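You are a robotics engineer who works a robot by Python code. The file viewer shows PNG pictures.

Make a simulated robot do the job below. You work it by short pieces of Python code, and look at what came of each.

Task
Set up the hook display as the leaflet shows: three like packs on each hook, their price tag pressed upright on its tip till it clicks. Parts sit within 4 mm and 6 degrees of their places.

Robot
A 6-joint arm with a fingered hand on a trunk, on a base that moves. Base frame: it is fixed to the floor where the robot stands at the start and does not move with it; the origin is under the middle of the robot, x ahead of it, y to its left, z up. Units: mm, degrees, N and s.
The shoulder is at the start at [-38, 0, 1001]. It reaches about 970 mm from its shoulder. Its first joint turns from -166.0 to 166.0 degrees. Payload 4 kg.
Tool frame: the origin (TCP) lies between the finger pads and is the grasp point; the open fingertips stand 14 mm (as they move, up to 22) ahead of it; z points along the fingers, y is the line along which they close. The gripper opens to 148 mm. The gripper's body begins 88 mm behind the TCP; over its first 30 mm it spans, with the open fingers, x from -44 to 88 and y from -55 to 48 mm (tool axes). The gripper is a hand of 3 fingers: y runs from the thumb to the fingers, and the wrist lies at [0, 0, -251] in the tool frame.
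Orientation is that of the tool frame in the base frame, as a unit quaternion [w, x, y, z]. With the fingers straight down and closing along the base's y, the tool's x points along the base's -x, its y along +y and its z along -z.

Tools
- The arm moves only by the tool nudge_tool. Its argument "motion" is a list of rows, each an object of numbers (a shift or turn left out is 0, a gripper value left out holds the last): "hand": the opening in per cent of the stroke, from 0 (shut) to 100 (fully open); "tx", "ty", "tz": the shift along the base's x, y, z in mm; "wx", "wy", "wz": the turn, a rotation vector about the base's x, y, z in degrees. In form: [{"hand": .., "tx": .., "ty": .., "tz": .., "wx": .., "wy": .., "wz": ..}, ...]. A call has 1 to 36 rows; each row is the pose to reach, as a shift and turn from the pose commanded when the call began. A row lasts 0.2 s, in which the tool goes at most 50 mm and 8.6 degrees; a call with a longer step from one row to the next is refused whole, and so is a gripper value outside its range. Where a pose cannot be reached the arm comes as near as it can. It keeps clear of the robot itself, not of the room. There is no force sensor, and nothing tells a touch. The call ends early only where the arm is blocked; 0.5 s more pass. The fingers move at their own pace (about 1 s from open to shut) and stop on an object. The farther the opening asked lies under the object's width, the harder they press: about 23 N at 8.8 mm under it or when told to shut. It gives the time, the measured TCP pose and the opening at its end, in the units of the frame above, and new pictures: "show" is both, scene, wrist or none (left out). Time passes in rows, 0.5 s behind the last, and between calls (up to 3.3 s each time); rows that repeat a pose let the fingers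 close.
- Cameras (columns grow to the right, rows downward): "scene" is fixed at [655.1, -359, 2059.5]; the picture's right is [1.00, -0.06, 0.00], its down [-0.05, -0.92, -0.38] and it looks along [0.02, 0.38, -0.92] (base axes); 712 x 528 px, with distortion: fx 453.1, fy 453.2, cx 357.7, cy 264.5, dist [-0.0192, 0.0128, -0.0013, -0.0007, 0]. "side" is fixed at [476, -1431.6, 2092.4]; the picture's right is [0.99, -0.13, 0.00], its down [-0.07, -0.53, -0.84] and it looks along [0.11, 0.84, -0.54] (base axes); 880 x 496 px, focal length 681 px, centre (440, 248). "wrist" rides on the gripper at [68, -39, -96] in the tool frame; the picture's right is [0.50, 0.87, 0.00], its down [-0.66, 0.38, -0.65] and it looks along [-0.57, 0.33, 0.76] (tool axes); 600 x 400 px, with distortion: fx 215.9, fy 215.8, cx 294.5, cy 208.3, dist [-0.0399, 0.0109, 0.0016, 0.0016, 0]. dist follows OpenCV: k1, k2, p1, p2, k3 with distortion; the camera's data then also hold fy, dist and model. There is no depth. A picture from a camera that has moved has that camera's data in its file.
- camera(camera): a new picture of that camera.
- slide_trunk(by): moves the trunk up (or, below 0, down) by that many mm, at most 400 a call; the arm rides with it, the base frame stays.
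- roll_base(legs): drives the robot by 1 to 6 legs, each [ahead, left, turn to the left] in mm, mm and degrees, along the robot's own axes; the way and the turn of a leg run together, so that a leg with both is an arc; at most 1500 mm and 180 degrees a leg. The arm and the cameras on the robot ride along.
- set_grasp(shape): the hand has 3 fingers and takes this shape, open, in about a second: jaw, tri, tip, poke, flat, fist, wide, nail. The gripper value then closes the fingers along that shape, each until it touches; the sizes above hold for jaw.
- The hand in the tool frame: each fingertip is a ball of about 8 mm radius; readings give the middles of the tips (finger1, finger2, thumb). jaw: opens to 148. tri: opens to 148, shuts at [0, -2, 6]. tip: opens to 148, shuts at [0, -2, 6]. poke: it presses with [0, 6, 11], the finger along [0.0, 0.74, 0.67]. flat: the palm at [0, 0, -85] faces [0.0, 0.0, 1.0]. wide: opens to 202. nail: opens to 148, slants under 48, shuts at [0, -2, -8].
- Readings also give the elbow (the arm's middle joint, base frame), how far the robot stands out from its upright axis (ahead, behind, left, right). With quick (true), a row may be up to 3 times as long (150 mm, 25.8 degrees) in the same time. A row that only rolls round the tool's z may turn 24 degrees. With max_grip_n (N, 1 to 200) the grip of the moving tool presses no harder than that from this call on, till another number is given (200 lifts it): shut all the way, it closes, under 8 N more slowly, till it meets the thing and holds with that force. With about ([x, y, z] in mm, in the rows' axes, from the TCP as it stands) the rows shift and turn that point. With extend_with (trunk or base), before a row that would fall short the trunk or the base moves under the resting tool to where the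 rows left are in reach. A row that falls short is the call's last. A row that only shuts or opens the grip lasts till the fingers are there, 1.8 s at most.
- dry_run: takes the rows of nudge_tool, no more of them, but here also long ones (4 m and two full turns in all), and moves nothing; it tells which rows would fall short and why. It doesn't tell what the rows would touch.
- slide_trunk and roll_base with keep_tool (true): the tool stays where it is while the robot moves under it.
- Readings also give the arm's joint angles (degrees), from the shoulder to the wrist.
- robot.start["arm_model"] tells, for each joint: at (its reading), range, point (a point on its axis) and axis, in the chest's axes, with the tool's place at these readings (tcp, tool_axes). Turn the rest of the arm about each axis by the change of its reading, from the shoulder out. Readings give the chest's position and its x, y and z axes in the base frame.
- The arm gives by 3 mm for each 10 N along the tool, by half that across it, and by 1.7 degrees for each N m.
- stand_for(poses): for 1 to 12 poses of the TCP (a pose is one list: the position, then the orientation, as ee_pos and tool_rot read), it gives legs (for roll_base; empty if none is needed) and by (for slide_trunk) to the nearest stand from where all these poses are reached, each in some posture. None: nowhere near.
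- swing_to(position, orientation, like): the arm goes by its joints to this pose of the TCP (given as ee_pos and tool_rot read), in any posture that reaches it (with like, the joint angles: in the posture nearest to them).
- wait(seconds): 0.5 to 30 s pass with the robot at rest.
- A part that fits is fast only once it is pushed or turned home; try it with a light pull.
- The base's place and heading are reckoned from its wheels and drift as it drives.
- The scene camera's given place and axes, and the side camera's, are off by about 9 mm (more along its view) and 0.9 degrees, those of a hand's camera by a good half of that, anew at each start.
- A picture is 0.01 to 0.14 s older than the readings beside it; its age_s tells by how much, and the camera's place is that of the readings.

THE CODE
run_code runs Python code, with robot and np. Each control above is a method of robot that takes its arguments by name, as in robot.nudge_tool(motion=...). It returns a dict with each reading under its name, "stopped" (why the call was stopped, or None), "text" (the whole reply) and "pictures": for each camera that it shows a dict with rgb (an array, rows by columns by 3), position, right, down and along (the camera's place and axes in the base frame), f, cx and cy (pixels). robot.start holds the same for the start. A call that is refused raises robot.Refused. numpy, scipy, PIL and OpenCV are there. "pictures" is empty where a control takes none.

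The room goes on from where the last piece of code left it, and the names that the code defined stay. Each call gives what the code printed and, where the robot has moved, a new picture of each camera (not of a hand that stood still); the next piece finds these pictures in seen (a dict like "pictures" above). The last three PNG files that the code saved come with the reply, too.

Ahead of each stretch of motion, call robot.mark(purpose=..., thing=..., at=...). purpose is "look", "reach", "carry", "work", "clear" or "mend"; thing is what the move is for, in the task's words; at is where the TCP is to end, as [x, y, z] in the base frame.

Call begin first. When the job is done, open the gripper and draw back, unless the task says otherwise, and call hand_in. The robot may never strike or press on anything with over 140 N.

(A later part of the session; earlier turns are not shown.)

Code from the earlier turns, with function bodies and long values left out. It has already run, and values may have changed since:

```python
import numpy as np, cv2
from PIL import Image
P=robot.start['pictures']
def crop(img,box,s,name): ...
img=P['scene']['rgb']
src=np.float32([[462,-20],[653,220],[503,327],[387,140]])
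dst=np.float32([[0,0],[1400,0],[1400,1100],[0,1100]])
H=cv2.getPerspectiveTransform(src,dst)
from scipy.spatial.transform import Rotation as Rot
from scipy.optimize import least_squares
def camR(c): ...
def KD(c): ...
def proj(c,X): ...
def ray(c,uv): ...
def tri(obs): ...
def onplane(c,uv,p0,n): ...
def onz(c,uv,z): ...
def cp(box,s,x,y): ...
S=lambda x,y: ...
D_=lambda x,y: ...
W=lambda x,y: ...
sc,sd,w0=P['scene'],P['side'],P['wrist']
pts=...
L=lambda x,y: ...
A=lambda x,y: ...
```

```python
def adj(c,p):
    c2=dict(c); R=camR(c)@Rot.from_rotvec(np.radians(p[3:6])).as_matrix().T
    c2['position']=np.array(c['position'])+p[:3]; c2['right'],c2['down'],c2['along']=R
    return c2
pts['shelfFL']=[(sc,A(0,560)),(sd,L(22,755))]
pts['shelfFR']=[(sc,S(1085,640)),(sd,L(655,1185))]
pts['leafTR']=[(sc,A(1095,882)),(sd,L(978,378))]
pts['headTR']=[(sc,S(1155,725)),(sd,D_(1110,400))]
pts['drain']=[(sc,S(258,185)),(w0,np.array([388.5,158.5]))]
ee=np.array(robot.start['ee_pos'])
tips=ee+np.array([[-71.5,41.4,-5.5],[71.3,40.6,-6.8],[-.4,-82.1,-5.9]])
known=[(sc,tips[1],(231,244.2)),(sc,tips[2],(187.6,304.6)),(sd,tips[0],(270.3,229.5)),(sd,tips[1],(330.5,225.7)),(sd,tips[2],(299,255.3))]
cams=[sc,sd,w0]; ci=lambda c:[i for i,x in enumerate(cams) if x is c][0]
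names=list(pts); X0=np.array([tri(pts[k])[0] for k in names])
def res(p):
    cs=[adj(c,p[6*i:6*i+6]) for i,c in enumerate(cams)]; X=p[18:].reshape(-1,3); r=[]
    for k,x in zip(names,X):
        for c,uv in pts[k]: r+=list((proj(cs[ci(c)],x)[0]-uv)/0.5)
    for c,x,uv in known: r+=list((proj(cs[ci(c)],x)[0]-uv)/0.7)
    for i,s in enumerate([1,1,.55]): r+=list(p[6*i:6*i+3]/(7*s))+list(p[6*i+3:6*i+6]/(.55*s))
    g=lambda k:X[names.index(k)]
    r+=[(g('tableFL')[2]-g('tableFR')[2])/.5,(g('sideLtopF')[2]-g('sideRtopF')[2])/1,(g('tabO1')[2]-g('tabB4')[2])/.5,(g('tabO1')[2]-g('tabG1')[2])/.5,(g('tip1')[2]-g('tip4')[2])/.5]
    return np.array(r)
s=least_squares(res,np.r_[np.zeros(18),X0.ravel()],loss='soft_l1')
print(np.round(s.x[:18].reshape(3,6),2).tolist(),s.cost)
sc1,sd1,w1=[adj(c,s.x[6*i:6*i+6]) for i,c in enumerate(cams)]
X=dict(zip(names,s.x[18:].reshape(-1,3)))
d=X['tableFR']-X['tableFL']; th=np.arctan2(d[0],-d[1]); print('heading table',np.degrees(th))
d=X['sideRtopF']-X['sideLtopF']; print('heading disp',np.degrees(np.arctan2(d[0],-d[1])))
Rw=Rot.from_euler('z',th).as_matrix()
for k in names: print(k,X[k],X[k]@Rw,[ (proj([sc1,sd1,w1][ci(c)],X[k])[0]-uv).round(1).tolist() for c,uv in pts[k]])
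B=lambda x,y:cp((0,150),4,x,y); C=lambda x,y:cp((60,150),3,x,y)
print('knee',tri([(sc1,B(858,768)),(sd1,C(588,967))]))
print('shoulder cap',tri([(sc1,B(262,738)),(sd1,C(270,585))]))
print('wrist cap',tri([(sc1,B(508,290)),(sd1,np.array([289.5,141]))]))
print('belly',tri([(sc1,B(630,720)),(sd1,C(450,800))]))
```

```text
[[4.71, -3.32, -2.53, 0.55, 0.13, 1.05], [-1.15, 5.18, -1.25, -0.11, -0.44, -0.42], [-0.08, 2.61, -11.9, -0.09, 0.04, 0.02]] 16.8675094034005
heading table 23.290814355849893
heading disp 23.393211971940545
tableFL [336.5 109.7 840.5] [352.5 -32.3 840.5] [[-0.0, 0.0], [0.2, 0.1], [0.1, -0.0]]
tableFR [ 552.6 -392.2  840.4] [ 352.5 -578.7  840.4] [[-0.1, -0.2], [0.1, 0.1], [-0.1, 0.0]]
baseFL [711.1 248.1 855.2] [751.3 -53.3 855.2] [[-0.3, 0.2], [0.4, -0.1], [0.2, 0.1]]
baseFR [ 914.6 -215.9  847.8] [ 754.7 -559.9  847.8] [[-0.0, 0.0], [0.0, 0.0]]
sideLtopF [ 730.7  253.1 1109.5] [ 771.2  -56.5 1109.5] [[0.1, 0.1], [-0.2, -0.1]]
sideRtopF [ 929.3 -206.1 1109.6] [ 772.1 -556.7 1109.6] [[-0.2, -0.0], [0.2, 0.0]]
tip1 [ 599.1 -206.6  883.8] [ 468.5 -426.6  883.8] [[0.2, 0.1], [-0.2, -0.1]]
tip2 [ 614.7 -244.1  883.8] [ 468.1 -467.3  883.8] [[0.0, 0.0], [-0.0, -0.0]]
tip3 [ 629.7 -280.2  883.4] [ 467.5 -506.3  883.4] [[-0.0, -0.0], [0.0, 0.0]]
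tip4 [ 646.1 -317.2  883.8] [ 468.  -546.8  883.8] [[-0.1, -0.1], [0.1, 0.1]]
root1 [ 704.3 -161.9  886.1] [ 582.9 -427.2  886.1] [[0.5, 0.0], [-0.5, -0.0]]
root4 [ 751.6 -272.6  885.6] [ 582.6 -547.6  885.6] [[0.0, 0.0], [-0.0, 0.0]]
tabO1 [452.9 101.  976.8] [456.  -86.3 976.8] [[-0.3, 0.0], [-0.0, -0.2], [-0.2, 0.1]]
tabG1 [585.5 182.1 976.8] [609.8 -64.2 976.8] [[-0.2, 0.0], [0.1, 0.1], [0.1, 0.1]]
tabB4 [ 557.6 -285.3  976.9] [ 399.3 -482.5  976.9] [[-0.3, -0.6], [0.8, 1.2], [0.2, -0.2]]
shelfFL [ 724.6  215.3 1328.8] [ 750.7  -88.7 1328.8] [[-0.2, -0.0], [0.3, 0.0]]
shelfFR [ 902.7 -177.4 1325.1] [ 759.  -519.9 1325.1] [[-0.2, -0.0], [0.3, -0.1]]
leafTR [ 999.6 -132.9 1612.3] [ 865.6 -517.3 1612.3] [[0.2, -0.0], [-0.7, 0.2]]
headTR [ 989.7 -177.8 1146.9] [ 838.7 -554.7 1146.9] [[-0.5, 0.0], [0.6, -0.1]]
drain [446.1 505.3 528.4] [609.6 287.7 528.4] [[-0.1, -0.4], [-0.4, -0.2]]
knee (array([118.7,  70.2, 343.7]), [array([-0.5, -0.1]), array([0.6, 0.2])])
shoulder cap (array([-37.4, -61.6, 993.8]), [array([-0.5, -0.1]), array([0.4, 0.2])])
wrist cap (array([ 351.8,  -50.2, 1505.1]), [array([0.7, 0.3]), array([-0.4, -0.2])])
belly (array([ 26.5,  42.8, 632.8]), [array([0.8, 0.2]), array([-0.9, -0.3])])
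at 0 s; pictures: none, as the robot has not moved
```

```python
am=robot.start['arm_model']
q0=np.array(am['at']); PT=np.array(am['point']); AX=np.array(am['axis']); RNG=np.array(am['range'])
JI=[0,1,3,4,5,6]
def fk(q,full=False):
    R=np.eye(3); t=np.zeros(3); js=[]
    for i in JI:
        js.append(R@PT[i]+t)
        Ri=Rot.from_rotvec(AX[i]/np.linalg.norm(AX[i])*np.radians(q[i]-q0[i])).as_matrix()
        t=t+R@(PT[i]-Ri@PT[i]); R=R@Ri
    p=R@np.array(am['tcp'])+t; Rt=R@np.array(am['tool_axes']).T
    return (p,Rt,js) if full else (p,Rt)
def ik(p,Rt,qi=None):
    qi=q0.copy() if qi is None else np.array(qi,float)
    def f(x):
        q=qi.copy(); q[JI]=x; pp,RR=fk(q)
        return np.r_[pp-p,Rot.from_matrix(RR@Rt.T).as_rotvec()*300]
    s=least_squares(f,np.clip(qi[JI],RNG[JI,0]+.1,RNG[JI,1]-.1),bounds=(RNG[JI,0],RNG[JI,1]))
    q=qi.copy(); q[JI]=s.x; return q,np.linalg.norm(s.fun)
def Rdown(yaw):
    # tool z down, tool y at heading yaw (deg) in the frame used
    y=np.array([np.cos(np.radians(yaw)),np.sin(np.radians(yaw)),0]); z=np.array([0,0,-1.])
    return np.c_[np.cross(y,z),y,z]
def quat(R): x=Rot.from_matrix(R).as_quat(); return [x[3],x[0],x[1],x[2]]
def q2R(q): return Rot.from_quat([q[1],q[2],q[3],q[0]]).as_matrix()
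keyp={'tagL':([375,-75,875],0),'tagM':([375,-230,875],0),'tagR':([375,-300,875],0),'packnear':([400,-510,970],0),'packY':([400,-410,1120],90),'packnearhi':([440,-280,1130],0),
'hookR':([500,-547,885],90),'placeL':([700,-130,1145],90),'placeR':([700,-484,1145],90),'packL':([710,-130,1120],0),'packR':([710,-484,1120],0)}
Rc=np.array(robot.start['chest axes']).T; pc=np.array(robot.start['chest position'])
for ar in (130,170,210):
  print('a_r',ar)
  for k,(p,yw) in keyp.items():
    pl=np.array(p)-[ar,-300,0]
    q,e=ik(Rc.T@(pl-pc),Rc.T@Rdown(yw)); print('  ',k,q[JI],round(e,1))
poses=[list(Rw@np.array(p))+quat(Rw@Rdown(yw)) for p,yw in keyp.values()]
print(robot.stand_for(poses=poses))
```

```text
a_r 130
   tagL [-41.8   2.  128.5 -11.3  41.6  49.8] 0.0
   tagM [-15.6  -9.4 140.4  -4.9  38.2  19.2] 0.0
   tagR [ -0.1 -11.  141.8  -0.   37.8   0.2] 0.0
   packnear [ 39.   -5.9 119.    8.3  58.3 -42.9] 0.0
   packY [  25.6  -19.5  106.4    4.9   83.  -115.7] 0.0
   packnearhi [ -4.4 -17.1 101.5  -0.9  84.3   4.4] 0.0
   hookR [  33.5   14.3  106.     8.1   50.5 -128.1] 0.0
   placeL [-18.3  41.   12.1  -3.9 114.3 -73.8] 16.2
   placeR [  19.5   41.2   12.1    4.2  113.9 -107.3] 18.7
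   packL [-17.8  43.1  12.1  -3.8 112.6  15.9] 12.4
   packR [ 19.   43.3  12.1   4.  112.2 -17.1] 14.9
a_r 170
   tagL [-46.6  -1.3 133.8 -12.7  40.4  55.8] 0.0
   tagM [-18.3 -14.7 146.6  -5.8  37.6  22.6] 0.0
   tagR [ -0.2 -16.1 147.   -0.   38.4   0.2] 5.1
   packnear [ 43.7 -10.  124.3   9.2  57.8 -48.1] 0.0
   packY [  30.   -25.   111.4    5.7   83.8 -120.1] 0.0
   packnearhi [ -5.2 -23.1 107.3  -1.   84.6   5.2] 0.0
   hookR [  36.4   10.4  112.8    9.    48.  -132. ] 0.0
   placeL [-19.6  29.6  33.3  -3.9 106.4 -71.9] 0.0
   placeR [  21.    31.3   30.4    4.2  107.8 -109.3] 0.0
   packL [-19.1  29.7  37.5  -3.7 102.1  17.9] 0.0
   packR [ 20.4  31.1  35.1   4.  103.2 -19.1] 0.0
a_r 210
   tagL [-52.4  -4.1 138.5 -14.1  39.6  62.8] 0.0
   tagM [-21.9 -17.2 147.   -6.   42.6  26.2] 25.2
   tagR [ -0.2 -18.7 147.   -0.   44.1   0.2] 33.7
   packnear [ 49.4 -13.9 129.1  10.1  57.8 -54.2] 0.0
   packY [  36.   -30.3  115.9    6.7   85.2 -126.1] 0.0
   packnearhi [ -6.3 -29.3 112.3  -1.2  85.7   6.2] 0.0
   hookR [  39.9    6.7  119.1   10.1   45.9 -136.4] 0.0
   placeL [-21.2  18.9  52.2  -4.1  98.4 -69.8] 0.0
   placeR [  22.6   19.9   50.6    4.4   99.  -111.6] 0.0
   packL [-20.6  19.7  55.   -4.   94.7  19.9] 0.0
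   packR [ 22.   20.7  53.5   4.2  95.3 -21.2] 0.0
{'stopped': None, 'text': 'legs: None\nby: None', 'legs': None, 'by': None, 'pictures': {}}
at 0 s; pictures: scene, wrist, side
```

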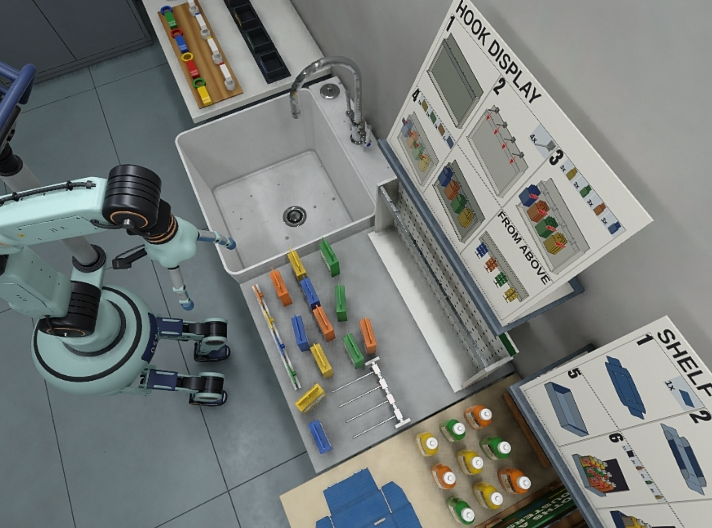

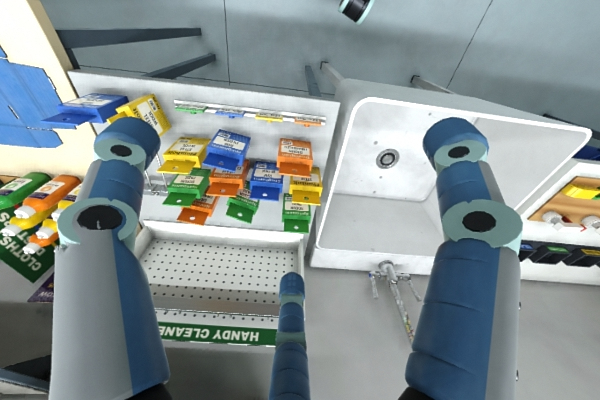

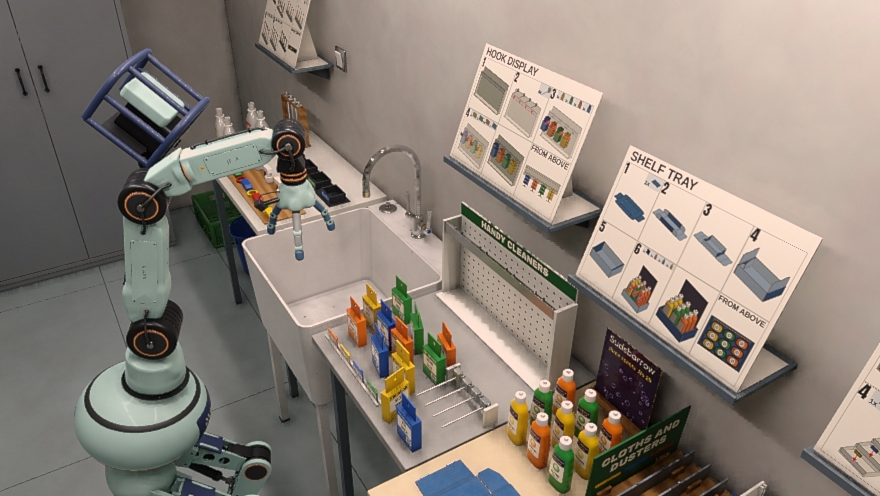

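```python
tagsS={'O':S(115,500),'Y':S(158,600),'B':S(200,705),'G':S(246,812)}
for k,v in tagsS.items(): print(k,onz(sc1,v,872)@Rw)
tabs={'O1':((168,390),(201,470)),'Y1':((242,312),(278,390)),'G1':((371,269),(411,345)),'B1':((296,420),(330,497)),'G2':((435,448),(443,535)),'O2':((346,540),(388,618)),'B2':((259,577),(283,665)),'O3':((541,588),(565,680)),'G3':((470,655),(512,735)),'Y2':((337,695),(378,778)),'Y3':((271,945),(350,880)),'B3':((328,1006),(368,1100))}
for k,(p,q) in tabs.items():
    a=onz(sc1,S(*p),977)@Rw; b=onz(sc1,S(*q),977)@Rw; d=a-b
    print(k,(a+b)/2,np.linalg.norm(d).round(1),np.degrees(np.arctan2(-d[0],d[1])).round(1))
for sub in (['placeL','placeR','packL','packR'],['placeL','placeR','hookR','packnear','packY'],['tagL','tagM','tagR','packL','packR']):
    print(sub,robot.stand_for(poses=[list(Rw@np.array(keyp[k][0]))+quat(Rw@Rdown(keyp[k][1])) for k in sub])['text'])
```

```text
O [391.8 -98.7 872. ]
Y [ 392.6 -178.5  872. ]
B [ 391.4 -257.7  872. ]
G [ 392.2 -335.7  872. ]
O1 [ 455.2 -117.1  977. ] 60.5 -1.2
Y1 [520.1 -86.8 977. ] 61.7 -0.2
G1 [610.1 -94.9 977. ] 62.0 1.0
B1 [ 521.8 -170.7  977. ] 57.5 -1.1
G2 [ 584.8 -225.7  977. ] 58.5 -19.8
O2 [ 520.5 -258.5  977. ] 57.3 3.1
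B2 [ 456.6 -257.5  977. ] 58.4 -8.1
O3 [ 609.  -339.8  977. ] 59.5 -11.9
G3 [ 558.5 -357.6  977. ] 55.3 1.9
Y2 [ 475.7 -345.8  977. ] 56.4 2.0
Y3 [ 410.3 -427.7  977. ] 57.1 103.9
B3 [ 398.9 -507.   977. ] 55.3 0.3
['placeL', 'placeR', 'packL', 'packR'] legs: [[300.0, -225.0, 0.0]]
by: 100.0
['placeL', 'placeR', 'hookR', 'packnear', 'packY'] legs: [[300.0, -225.0, 0.0]]
by: 100.0
['tagL', 'tagM', 'tagR', 'packL', 'packR'] legs: None
by: None
at 0 s; pictures: scene, wrist, side
```

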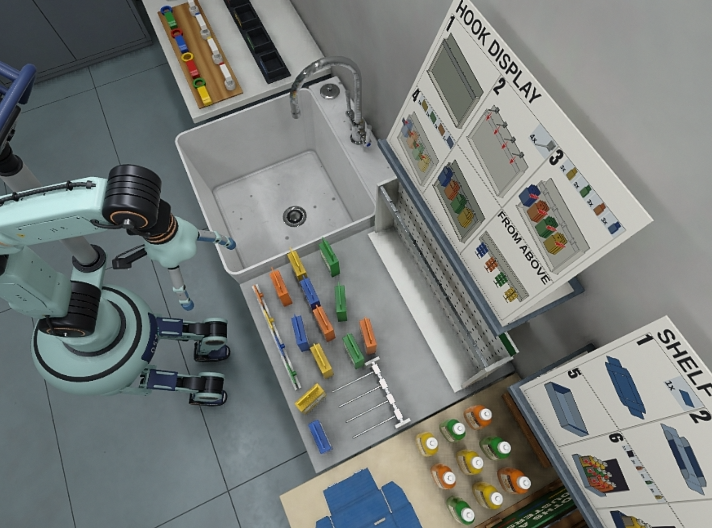

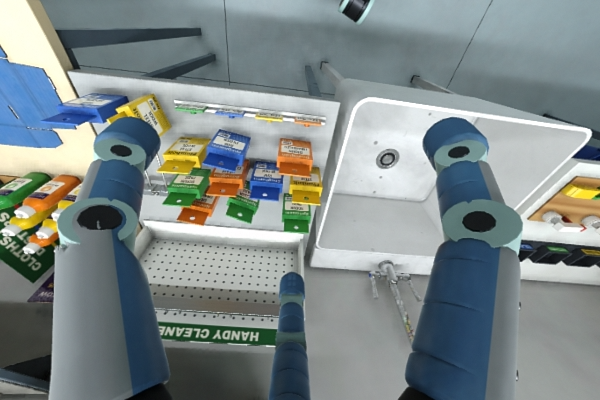

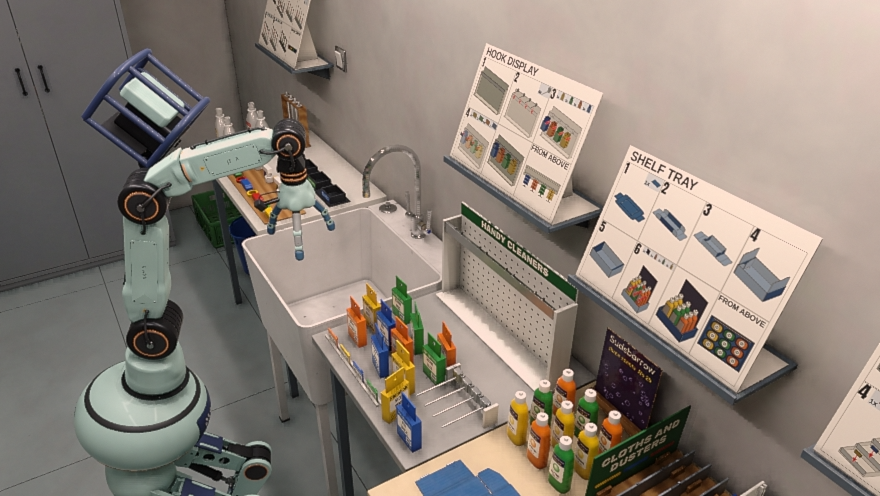

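```python
LOG=[]
def keep(r,tag=''):
    r['tag']=tag; LOG.append(r); return r
tgt=Rw@np.array([175,-320,0]); dxy=tgt[:2]-np.array([1.4,3.1])
M=np.array([[np.sin(th)/th,-(1-np.cos(th))/th],[(1-np.cos(th))/th,np.sin(th)/th]])
v=np.linalg.solve(M,dxy); print(v)
robot.mark(purpose='reach',thing='hook',at=[float(x) for x in Rw@np.array([520,-320,1240])])
r=keep(robot.roll_base(legs=[[float(v[0]),float(v[1]),float(np.degrees(th))]]),'drive')
print(r['text'])
```

```text
[ 235.6 -282.8]
clock: 3.1
ee_pos: [605.4, -86.1, 1239.9]
tool_rot: [0.0, -0.204, 0.979, -0.001]
finger_gap: 147.9
shape: jaw
fingertips: [[71.5, 41.4, 5.5], [-71.3, 40.6, 6.8], [0.4, -82.1, 5.9]]
joint angles: [-0.7, -8.5, 0.0, 73.6, -0.1, 103.6, -89.3]
elbow: [304.8, -220.6, 1372.5]
trunk travel left (down, up): [-150.0, 167.0]
robot x, y, heading: [288.6, -230.0, 23.3]
stands out: [428.0, 316.0, 349.0, 260.0]
chest position: [228.4, -254.8, 1005.5]
chest axes: [[0.8989, 0.3916, -0.1962], [-0.3994, 0.9168, -0.0001], [0.1798, 0.0785, 0.9806]]
at 3 s; pictures: scene, wrist, side
```

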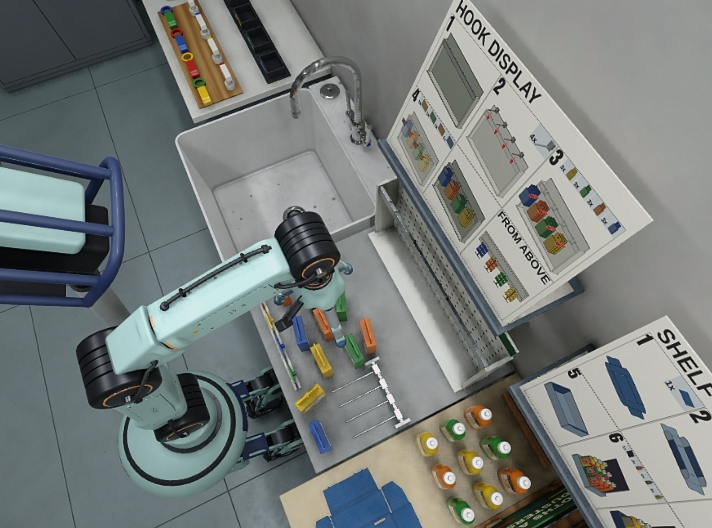

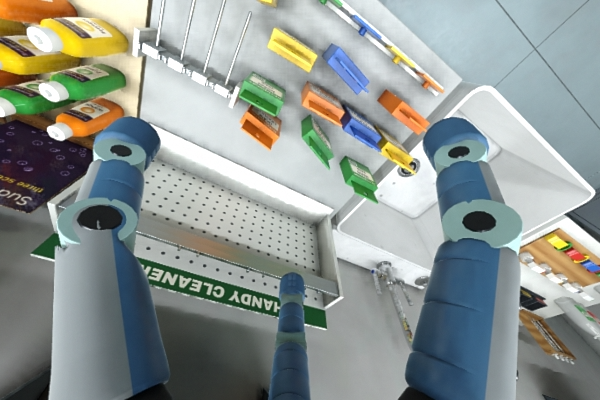

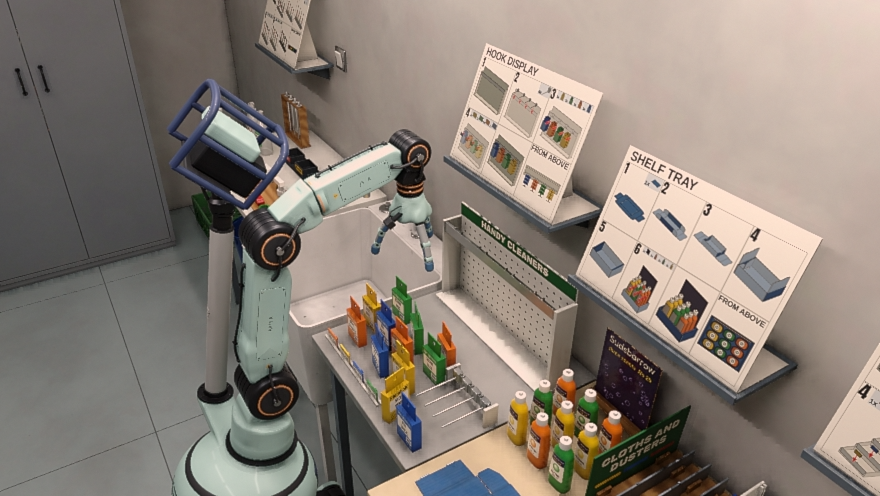

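```python
r['pictures']=dict(seen)
def toolcam(r):
    c=r['pictures']['wrist']; Rt=q2R(r['tool_rot']); p=np.array(r['ee_pos'])
    return Rt.T@(c['position']-p), camR(c)@Rt
for x in (robot.start,r):
    t,R=toolcam(x); print(np.round(t,2).tolist(),np.round(R,4).tolist(),x['ee_pos'],x['tool_rot'])
w=seen['wrist']
crop(w['rgb'],(120,130,360,340),5,'a.png')
crop(w['rgb'],(120,0,300,160),7,'b.png')
crop(w['rgb'],(290,0,470,210),6,'c.png')
```

```text
[70.1, -38.99, -96.52] [[0.4995, 0.8663, -0.0017], [-0.6551, 0.3765, -0.6551], [-0.5668, 0.3284, 0.7556]] [346.1, 2.8, 1240.6] [0.0, 0.0, 1.0, -0.001]
[67.96, -39.43, -97.5] [[0.4987, 0.8668, -0.0012], [-0.6548, 0.3759, -0.6557], [-0.5679, 0.3278, 0.755]] [605.4, -86.1, 1239.9] [0.0, -0.204, 0.979, -0.001]
at 3 s; pictures: a.png, b.png, c.png
```

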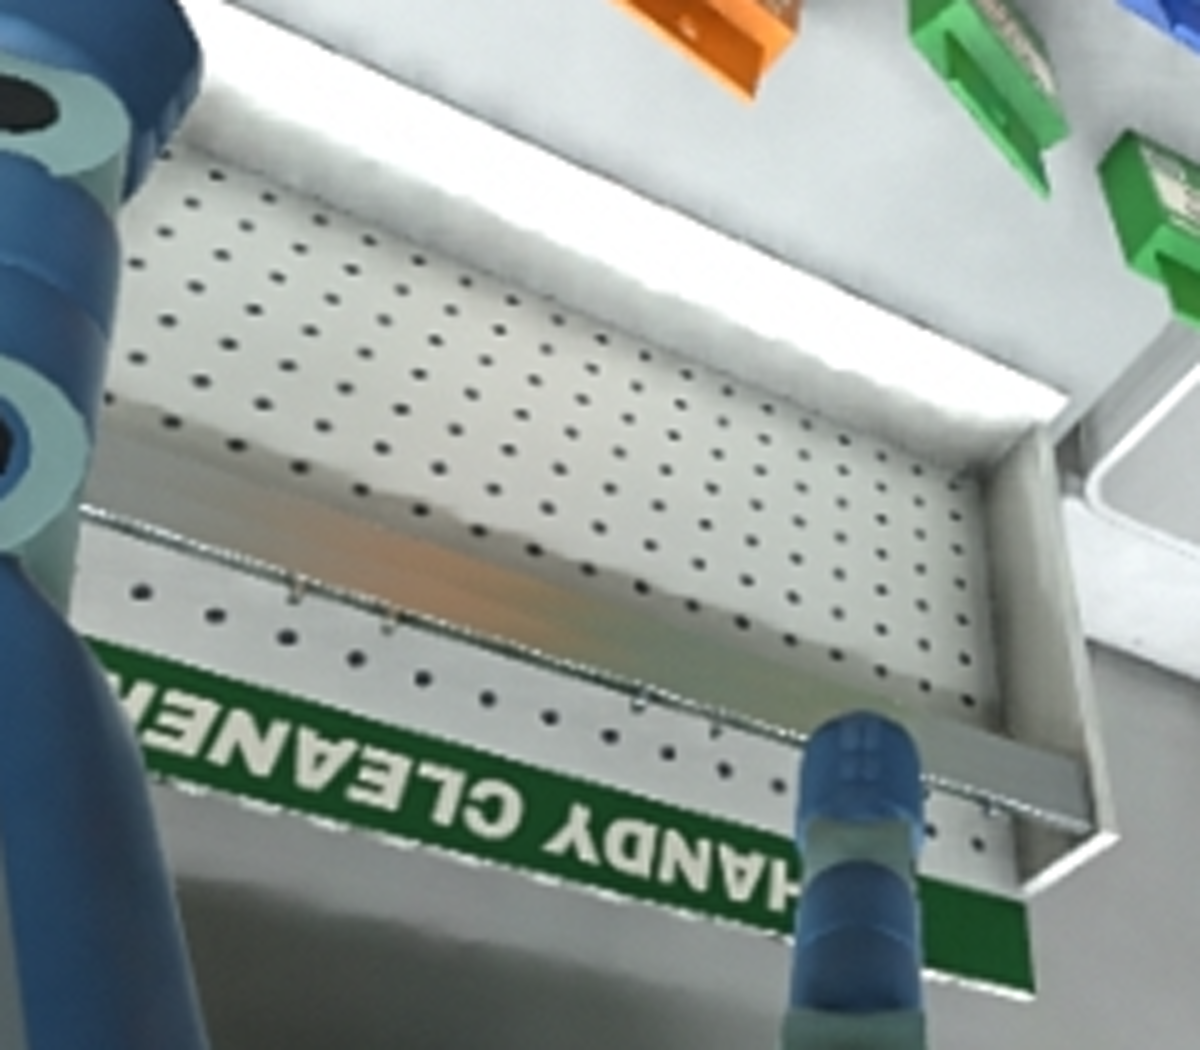

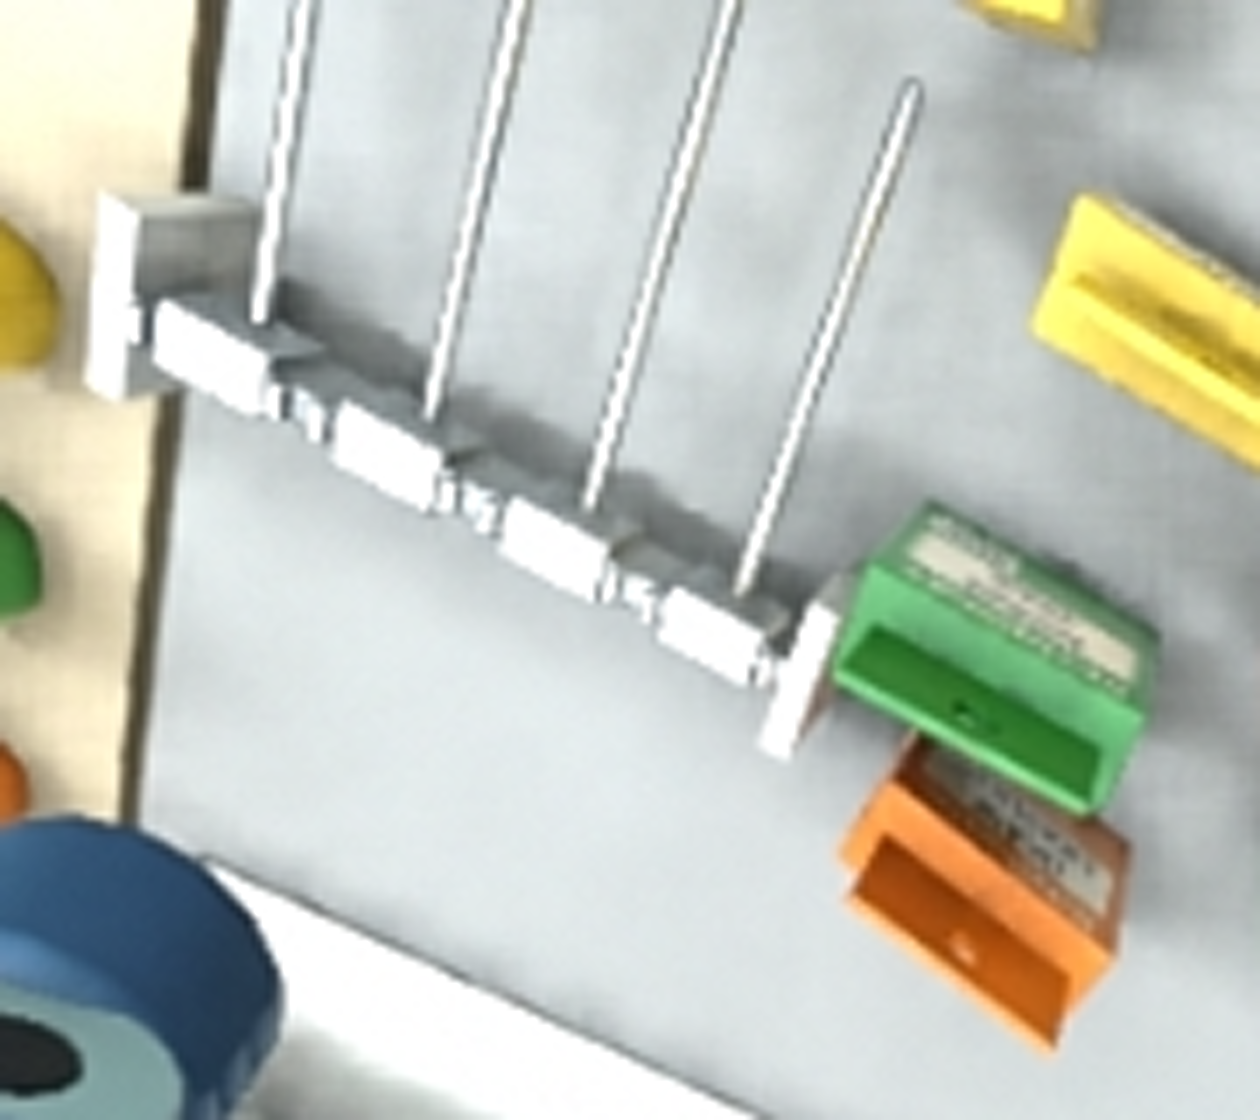

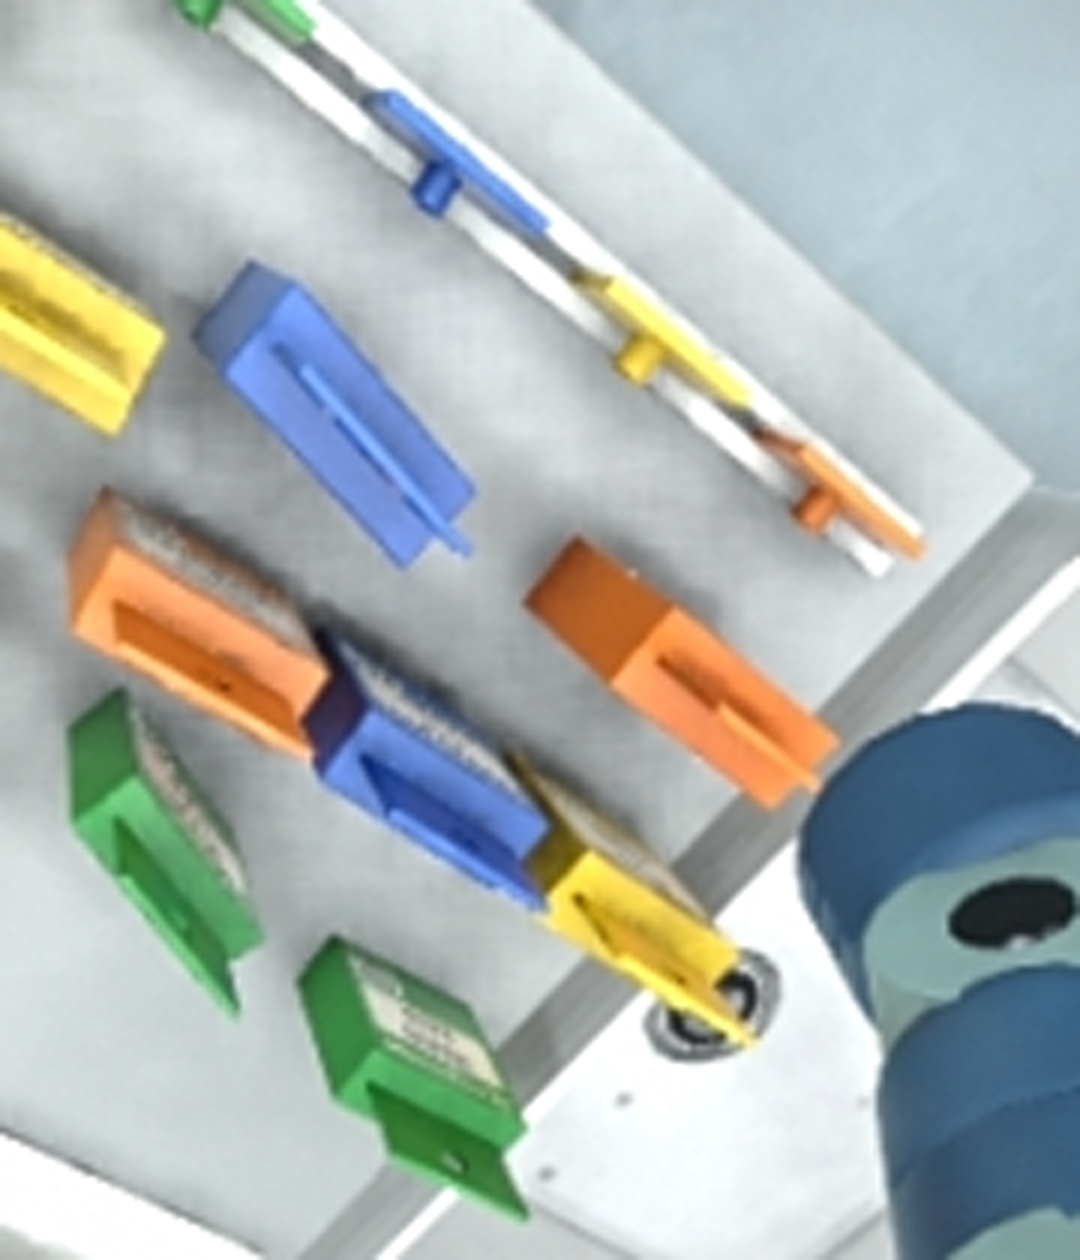

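```python
from scipy import ndimage as ndi
def toW(c):
    c2=dict(c)
    for k in ('position','right','down','along'): c2[k]=np.array(c[k],float)@Rw
    return c2
def blobs(img,size=11,thr=0.25,amax=200):
    g=img.astype(np.float32).mean(2)
    bg=cv2.morphologyEx(g,cv2.MORPH_CLOSE,cv2.getStructuringElement(cv2.MORPH_ELLIPSE,(size,size)))
    bg=cv2.GaussianBlur(bg,(0,0),1.0)
    med=cv2.medianBlur(g.astype(np.uint8),2*size-1 if size<12 else 31).astype(np.float32)
    bg=np.minimum(bg,med+3)
    d=np.clip((bg-g)/np.maximum(bg,1),0,1)
    lab,n=ndi.label(d>thr); out=[]
    sat=img.max(2).astype(float)-img.min(2)
    for i,sl in enumerate(ndi.find_objects(lab),1):
        y0,y1,x0,x1=sl[0].start-2,sl[0].stop+2,sl[1].start-2,sl[1].stop+2
        if y0<0 or x0<0 or y1>g.shape[0] or x1>g.shape[1]: continue
        m=lab[y0:y1,x0:x1]==i
        if m.sum()>amax or max(m.shape)>size+6: continue
        m2=ndi.binary_dilation(m,np.ones((3,3))); ring=ndi.binary_dilation(m2,np.ones((3,3)))&~m2
        gr=g[y0:y1,x0:x1][ring]
        if gr.std()>0.12*gr.mean() or sat[y0:y1,x0:x1][ring].mean()>28 or gr.mean()<60: continue
        wt=np.clip(np.median(gr)-g[y0:y1,x0:x1]-0.06*np.median(gr),0,None)*m2
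        if wt.sum()<=0: continue
        yy,xx=np.mgrid[y0:y1,x0:x1]
        out.append([(wt*xx).sum()/wt.sum(),(wt*yy).sum()/wt.sum(),m.sum()])
    return np.array(out)
import matplotlib; matplotlib.use('Agg'); import matplotlib.pyplot as plt
fig,ax=plt.subplots(2,1,figsize=(12,12))
for a_,c in zip(ax,(toW(w0),toW(w))):
    bl=blobs(c['rgb'],9); Xp=onplane(c,bl[:,:2],[838,0,0],[1,0,0])
    a_.plot(Xp[:,1],Xp[:,2],'o'); a_.set_xlim(-30,-590); a_.set_ylim(830,1170); a_.set_aspect('equal'); a_.grid()
plt.tight_layout(); plt.savefig('a.png')
```

```text
Traceback (most recent call last):
  File "code10", line 29, in <module>
    import matplotlib; matplotlib.use('Agg'); import matplotlib.pyplot as plt
    ^^^^^^^^^^^^^^^^^
ModuleNotFoundError: No module named 'matplotlib'
at 3 s; pictures: none, as the robot has not moved
```

```python
def rectify(c,o,ex,ey,nx,ny,s):
    # o: 3D point of top-left pixel; ex,ey unit dirs; nx,ny size in mm; s px/mm
    xs=np.arange(int(nx*s))/s; ys=np.arange(int(ny*s))/s
    G=np.array(o,float)+xs[None,:,None]*np.array(ex,float)+ys[:,None,None]*np.array(ey,float)
    uv=proj(c,G.reshape(-1,3)).reshape(len(ys),len(xs),2).astype(np.float32)
    return cv2.remap(c['rgb'],uv[...,0],uv[...,1],cv2.INTER_CUBIC)
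ims=[]
for c in (toW(w0),toW(w)):
    bl=blobs(c['rgb'],9); Xp=onplane(c,bl[:,:2],[838,0,0],[1,0,0])
    im=rectify(c,[838,-30,1170],[0,-1,0],[0,0,-1],560,340,2).copy()
    for x in Xp:
        if abs(x).max()<3000: cv2.circle(im,(int((-30-x[1])*2),int((1170-x[2])*2)),8,(255,0,0),1)
    ims.append(im)
    m=(Xp[:,1]<-50)&(Xp[:,1]>-560)&(Xp[:,2]>850)&(Xp[:,2]<1130)
    Y=Xp[m]; print(Y[(Y[:,1]>-95)][:,1:].round(1).tolist()); print(Y[(Y[:,2]>1090)][:,1:].round(1).tolist())
Image.fromarray(np.vstack(ims)).save('a.png')
```

```text
[[-82.0, 900.5], [-82.1, 926.0]]
[[-386.2, 1100.0], [-310.5, 1100.3], [-260.1, 1100.8], [-184.3, 1101.3], [-159.3, 1101.3]]
[[-80.1, 929.2], [-79.8, 953.9], [-80.9, 1004.3], [-81.1, 1104.3]]
[[-431.9, 1103.0], [-406.9, 1103.3], [-381.9, 1103.3], [-357.0, 1103.4], [-332.1, 1103.3], [-307.0, 1103.6], [-282.0, 1103.6], [-257.0, 1104.0], [-232.1, 1103.8], [-206.9, 1104.0], [-182.0, 1104.1], [-81.1, 1104.3]]
at 3 s; pictures: a.png
```

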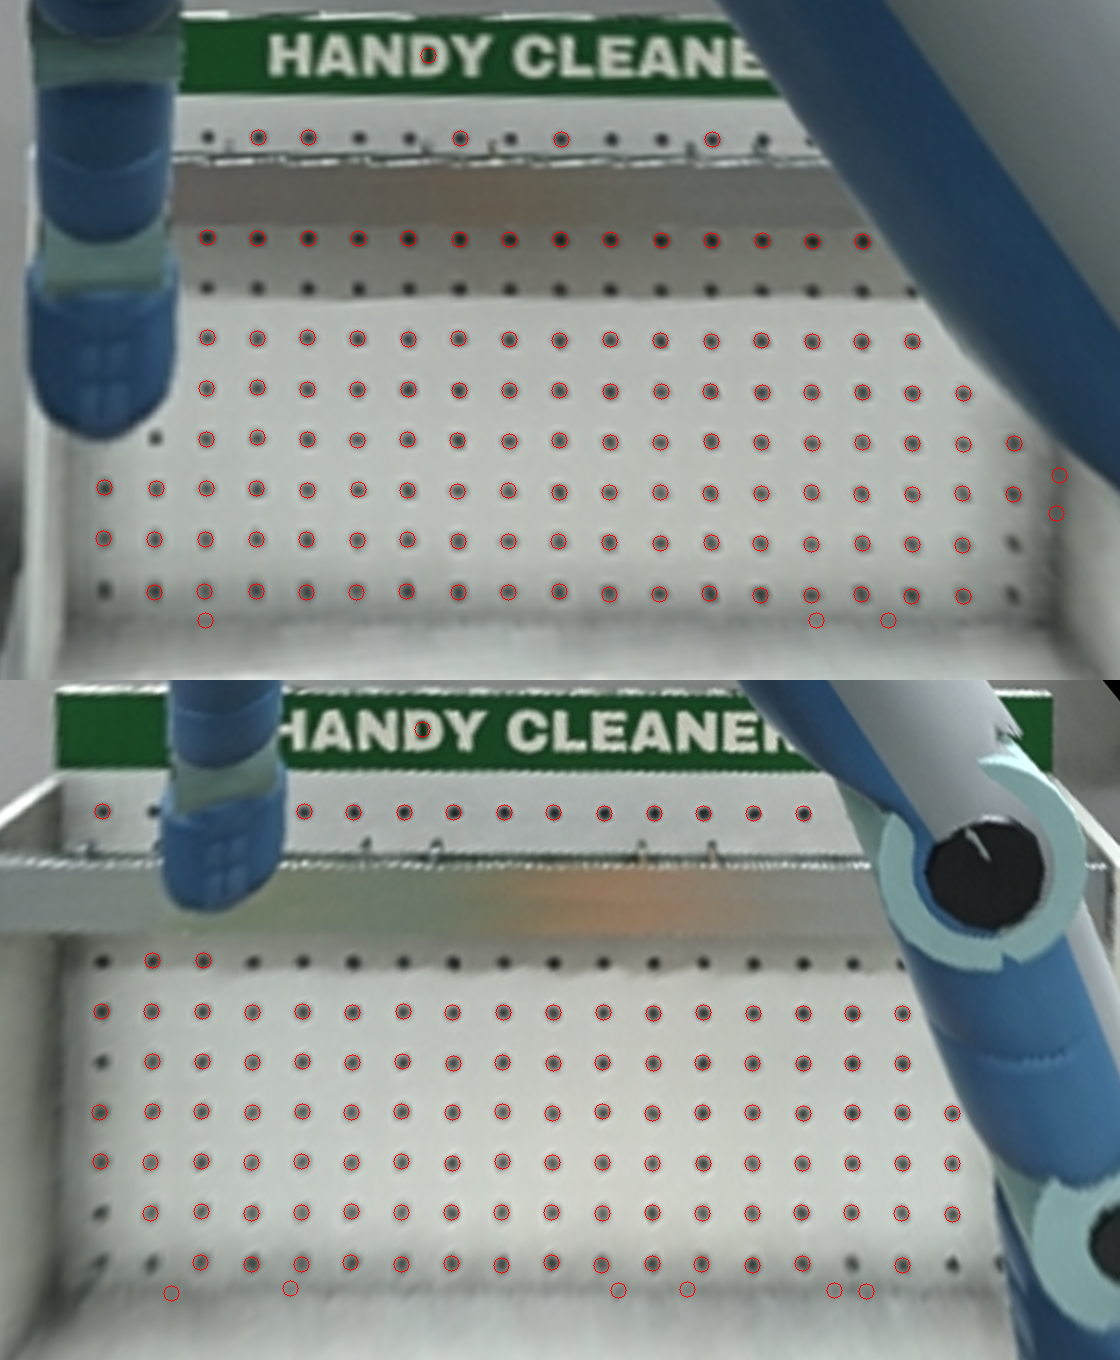

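```python
GRID=np.array([[838,-306+25*i,1104-25*j] for i in range(-9,10) for j in range(10)],float)
def pegmatch(c,tol=7,sizes=(9,15),thr=0.2):
    bl=np.vstack([b for b in (blobs(c['rgb'],s_,thr) for s_ in sizes) if len(b)])
    Xp=onplane(c,bl[:,:2],[838,0,0],[1,0,0])
    dd=np.linalg.norm(Xp[:,None]-GRID[None],axis=2); j=dd.argmin(1); dm=dd.min(1)
    ok=(dm<tol)&(ray(c,bl[:,:2])[:,0]>0); out={}
    for jj,b,d in zip(j[ok],bl[ok],dm[ok]):
        out.setdefault(jj,b[:2])
    idx=np.array(list(out)); return GRID[idx],np.array([out[k] for k in idx])
def pnp(c,tol=7,verbose=True,prior=(10,1.),**kw):
    p=np.zeros(6)
    for it,t in enumerate((tol,3,2)):
        G,uv=pegmatch(adj(c,p),t,**kw)
        s=least_squares(lambda p:np.r_[(proj(adj(c,p),G)-uv).ravel()/0.15,p[:3]/prior[0],p[3:]/prior[1]],p,loss='cauchy',f_scale=1.5); p=s.x
    e=np.linalg.norm(proj(adj(c,p),G)-uv,axis=1); ok=e<0.6
    cov=np.linalg.inv(s.jac.T@s.jac)
    if verbose: print('pnp n',ok.sum(),'/',len(e),'rms %.2f'%np.sqrt((e[ok]**2).mean()),'d',np.round(p,2).tolist(),'sd',np.round(np.sqrt(np.diag(cov)),2).tolist())
    c2=adj(c,p); c2['peg']=(G[ok],uv[ok]); return c2
w0D=pnp(toW(w0)); wD=pnp(toW(w)); sdD=pnp(toW(sd1),sizes=(5,),thr=0.12)
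crop(seen['scene']['rgb'],(360,170,530,400),6,'a.png')
crop(seen['side']['rgb'],(430,195,590,345),8,'b.png')
```

```text
pnp n 126 / 126 rms 0.13 d [4.07, 2.56, -0.08, -0.28, -0.07, 0.15] sd [0.71, 0.71, 0.85, 0.03, 0.08, 0.06]
pnp n 112 / 112 rms 0.12 d [-0.05, 3.32, 0.29, -0.29, -0.02, -0.16] sd [0.42, 0.41, 0.36, 0.03, 0.06, 0.04]
Traceback (most recent call last):
  File "code12", line 20, in <module>
    w0D=pnp(toW(w0)); wD=pnp(toW(w)); sdD=pnp(toW(sd1),sizes=(5,),thr=0.12)
                                          ~~~^^^^^^^^^^^^^^^^^^^^^^^^^^^^^^
  File "code12", line 14, in pnp
    G,uv=pegmatch(adj(c,p),t,**kw)
         ~~~~~~~~^^^^^^^^^^^^^^^^^
  File "code12", line 10, in pegmatch
    idx=np.array(list(out)); return GRID[idx],np.array([out[k] for k in idx])
                                    ~~~~^^^^^
IndexError: arrays used as indices must be of integer (or boolean) type
at 3 s; pictures: none, as the robot has not moved
```

```python
def grayc(c):
    c2=dict(c); g=c['rgb'].mean(2).astype(np.uint8); c2['rgb']=np.dstack([g]*3); return c2
sdW=toW(sd1); scW=toW(sc1)
G,uv=pegmatch(grayc(sdW),8,(5,),0.12); print(len(G))
sdD=pnp(grayc(sdW),sizes=(5,),thr=0.12,prior=(5,.4)); sdD['rgb']=sd['rgb']
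ims=[rectify(c,[775,-30,1150],[0,-1,0],[0,0,-1],560,100,2.5) for c in (w0D,wD,sdD,scW)]
Image.fromarray(np.vstack(ims)).save('a.png')
crop(seen['scene']['rgb'],(360,170,530,400),6,'b.png')
crop(seen['side']['rgb'],(430,195,590,345),8,'c.png')
```

```text
Traceback (most recent call last):
  File "code13", line 5, in <module>
    G,uv=pegmatch(grayc(sdW),8,(5,),0.12); print(len(G))
         ~~~~~~~~^^^^^^^^^^^^^^^^^^^^^^^^
  File "code12", line 10, in pegmatch
    idx=np.array(list(out)); return GRID[idx],np.array([out[k] for k in idx])
                                    ~~~~^^^^^
IndexError: arrays used as indices must be of integer (or boolean) type
at 3 s; pictures: none, as the robot has not moved
```

```python
ims=[rectify(c,[775,-30,1150],[0,-1,0],[0,0,-1],560,100,2.5) for c in (w0D,wD,sdW,scW)]
Image.fromarray(np.vstack(ims)).save('a.png')
im=rectify(sdW,[838,-30,1170],[0,-1,0],[0,0,-1],560,340,2).copy()
for x in GRID: cv2.circle(im,(int((-30-x[1])*2),int((1170-x[2])*2)),8,(255,0,0),1)
Image.fromarray(im).save('b.png')
crop(seen['side']['rgb'],(430,195,590,345),8,'c.png')
print(len(blobs(grayc(sdW)['rgb'],5,.12)))
```

```text
1104
at 3 s; pictures: a.png, b.png, c.png
```

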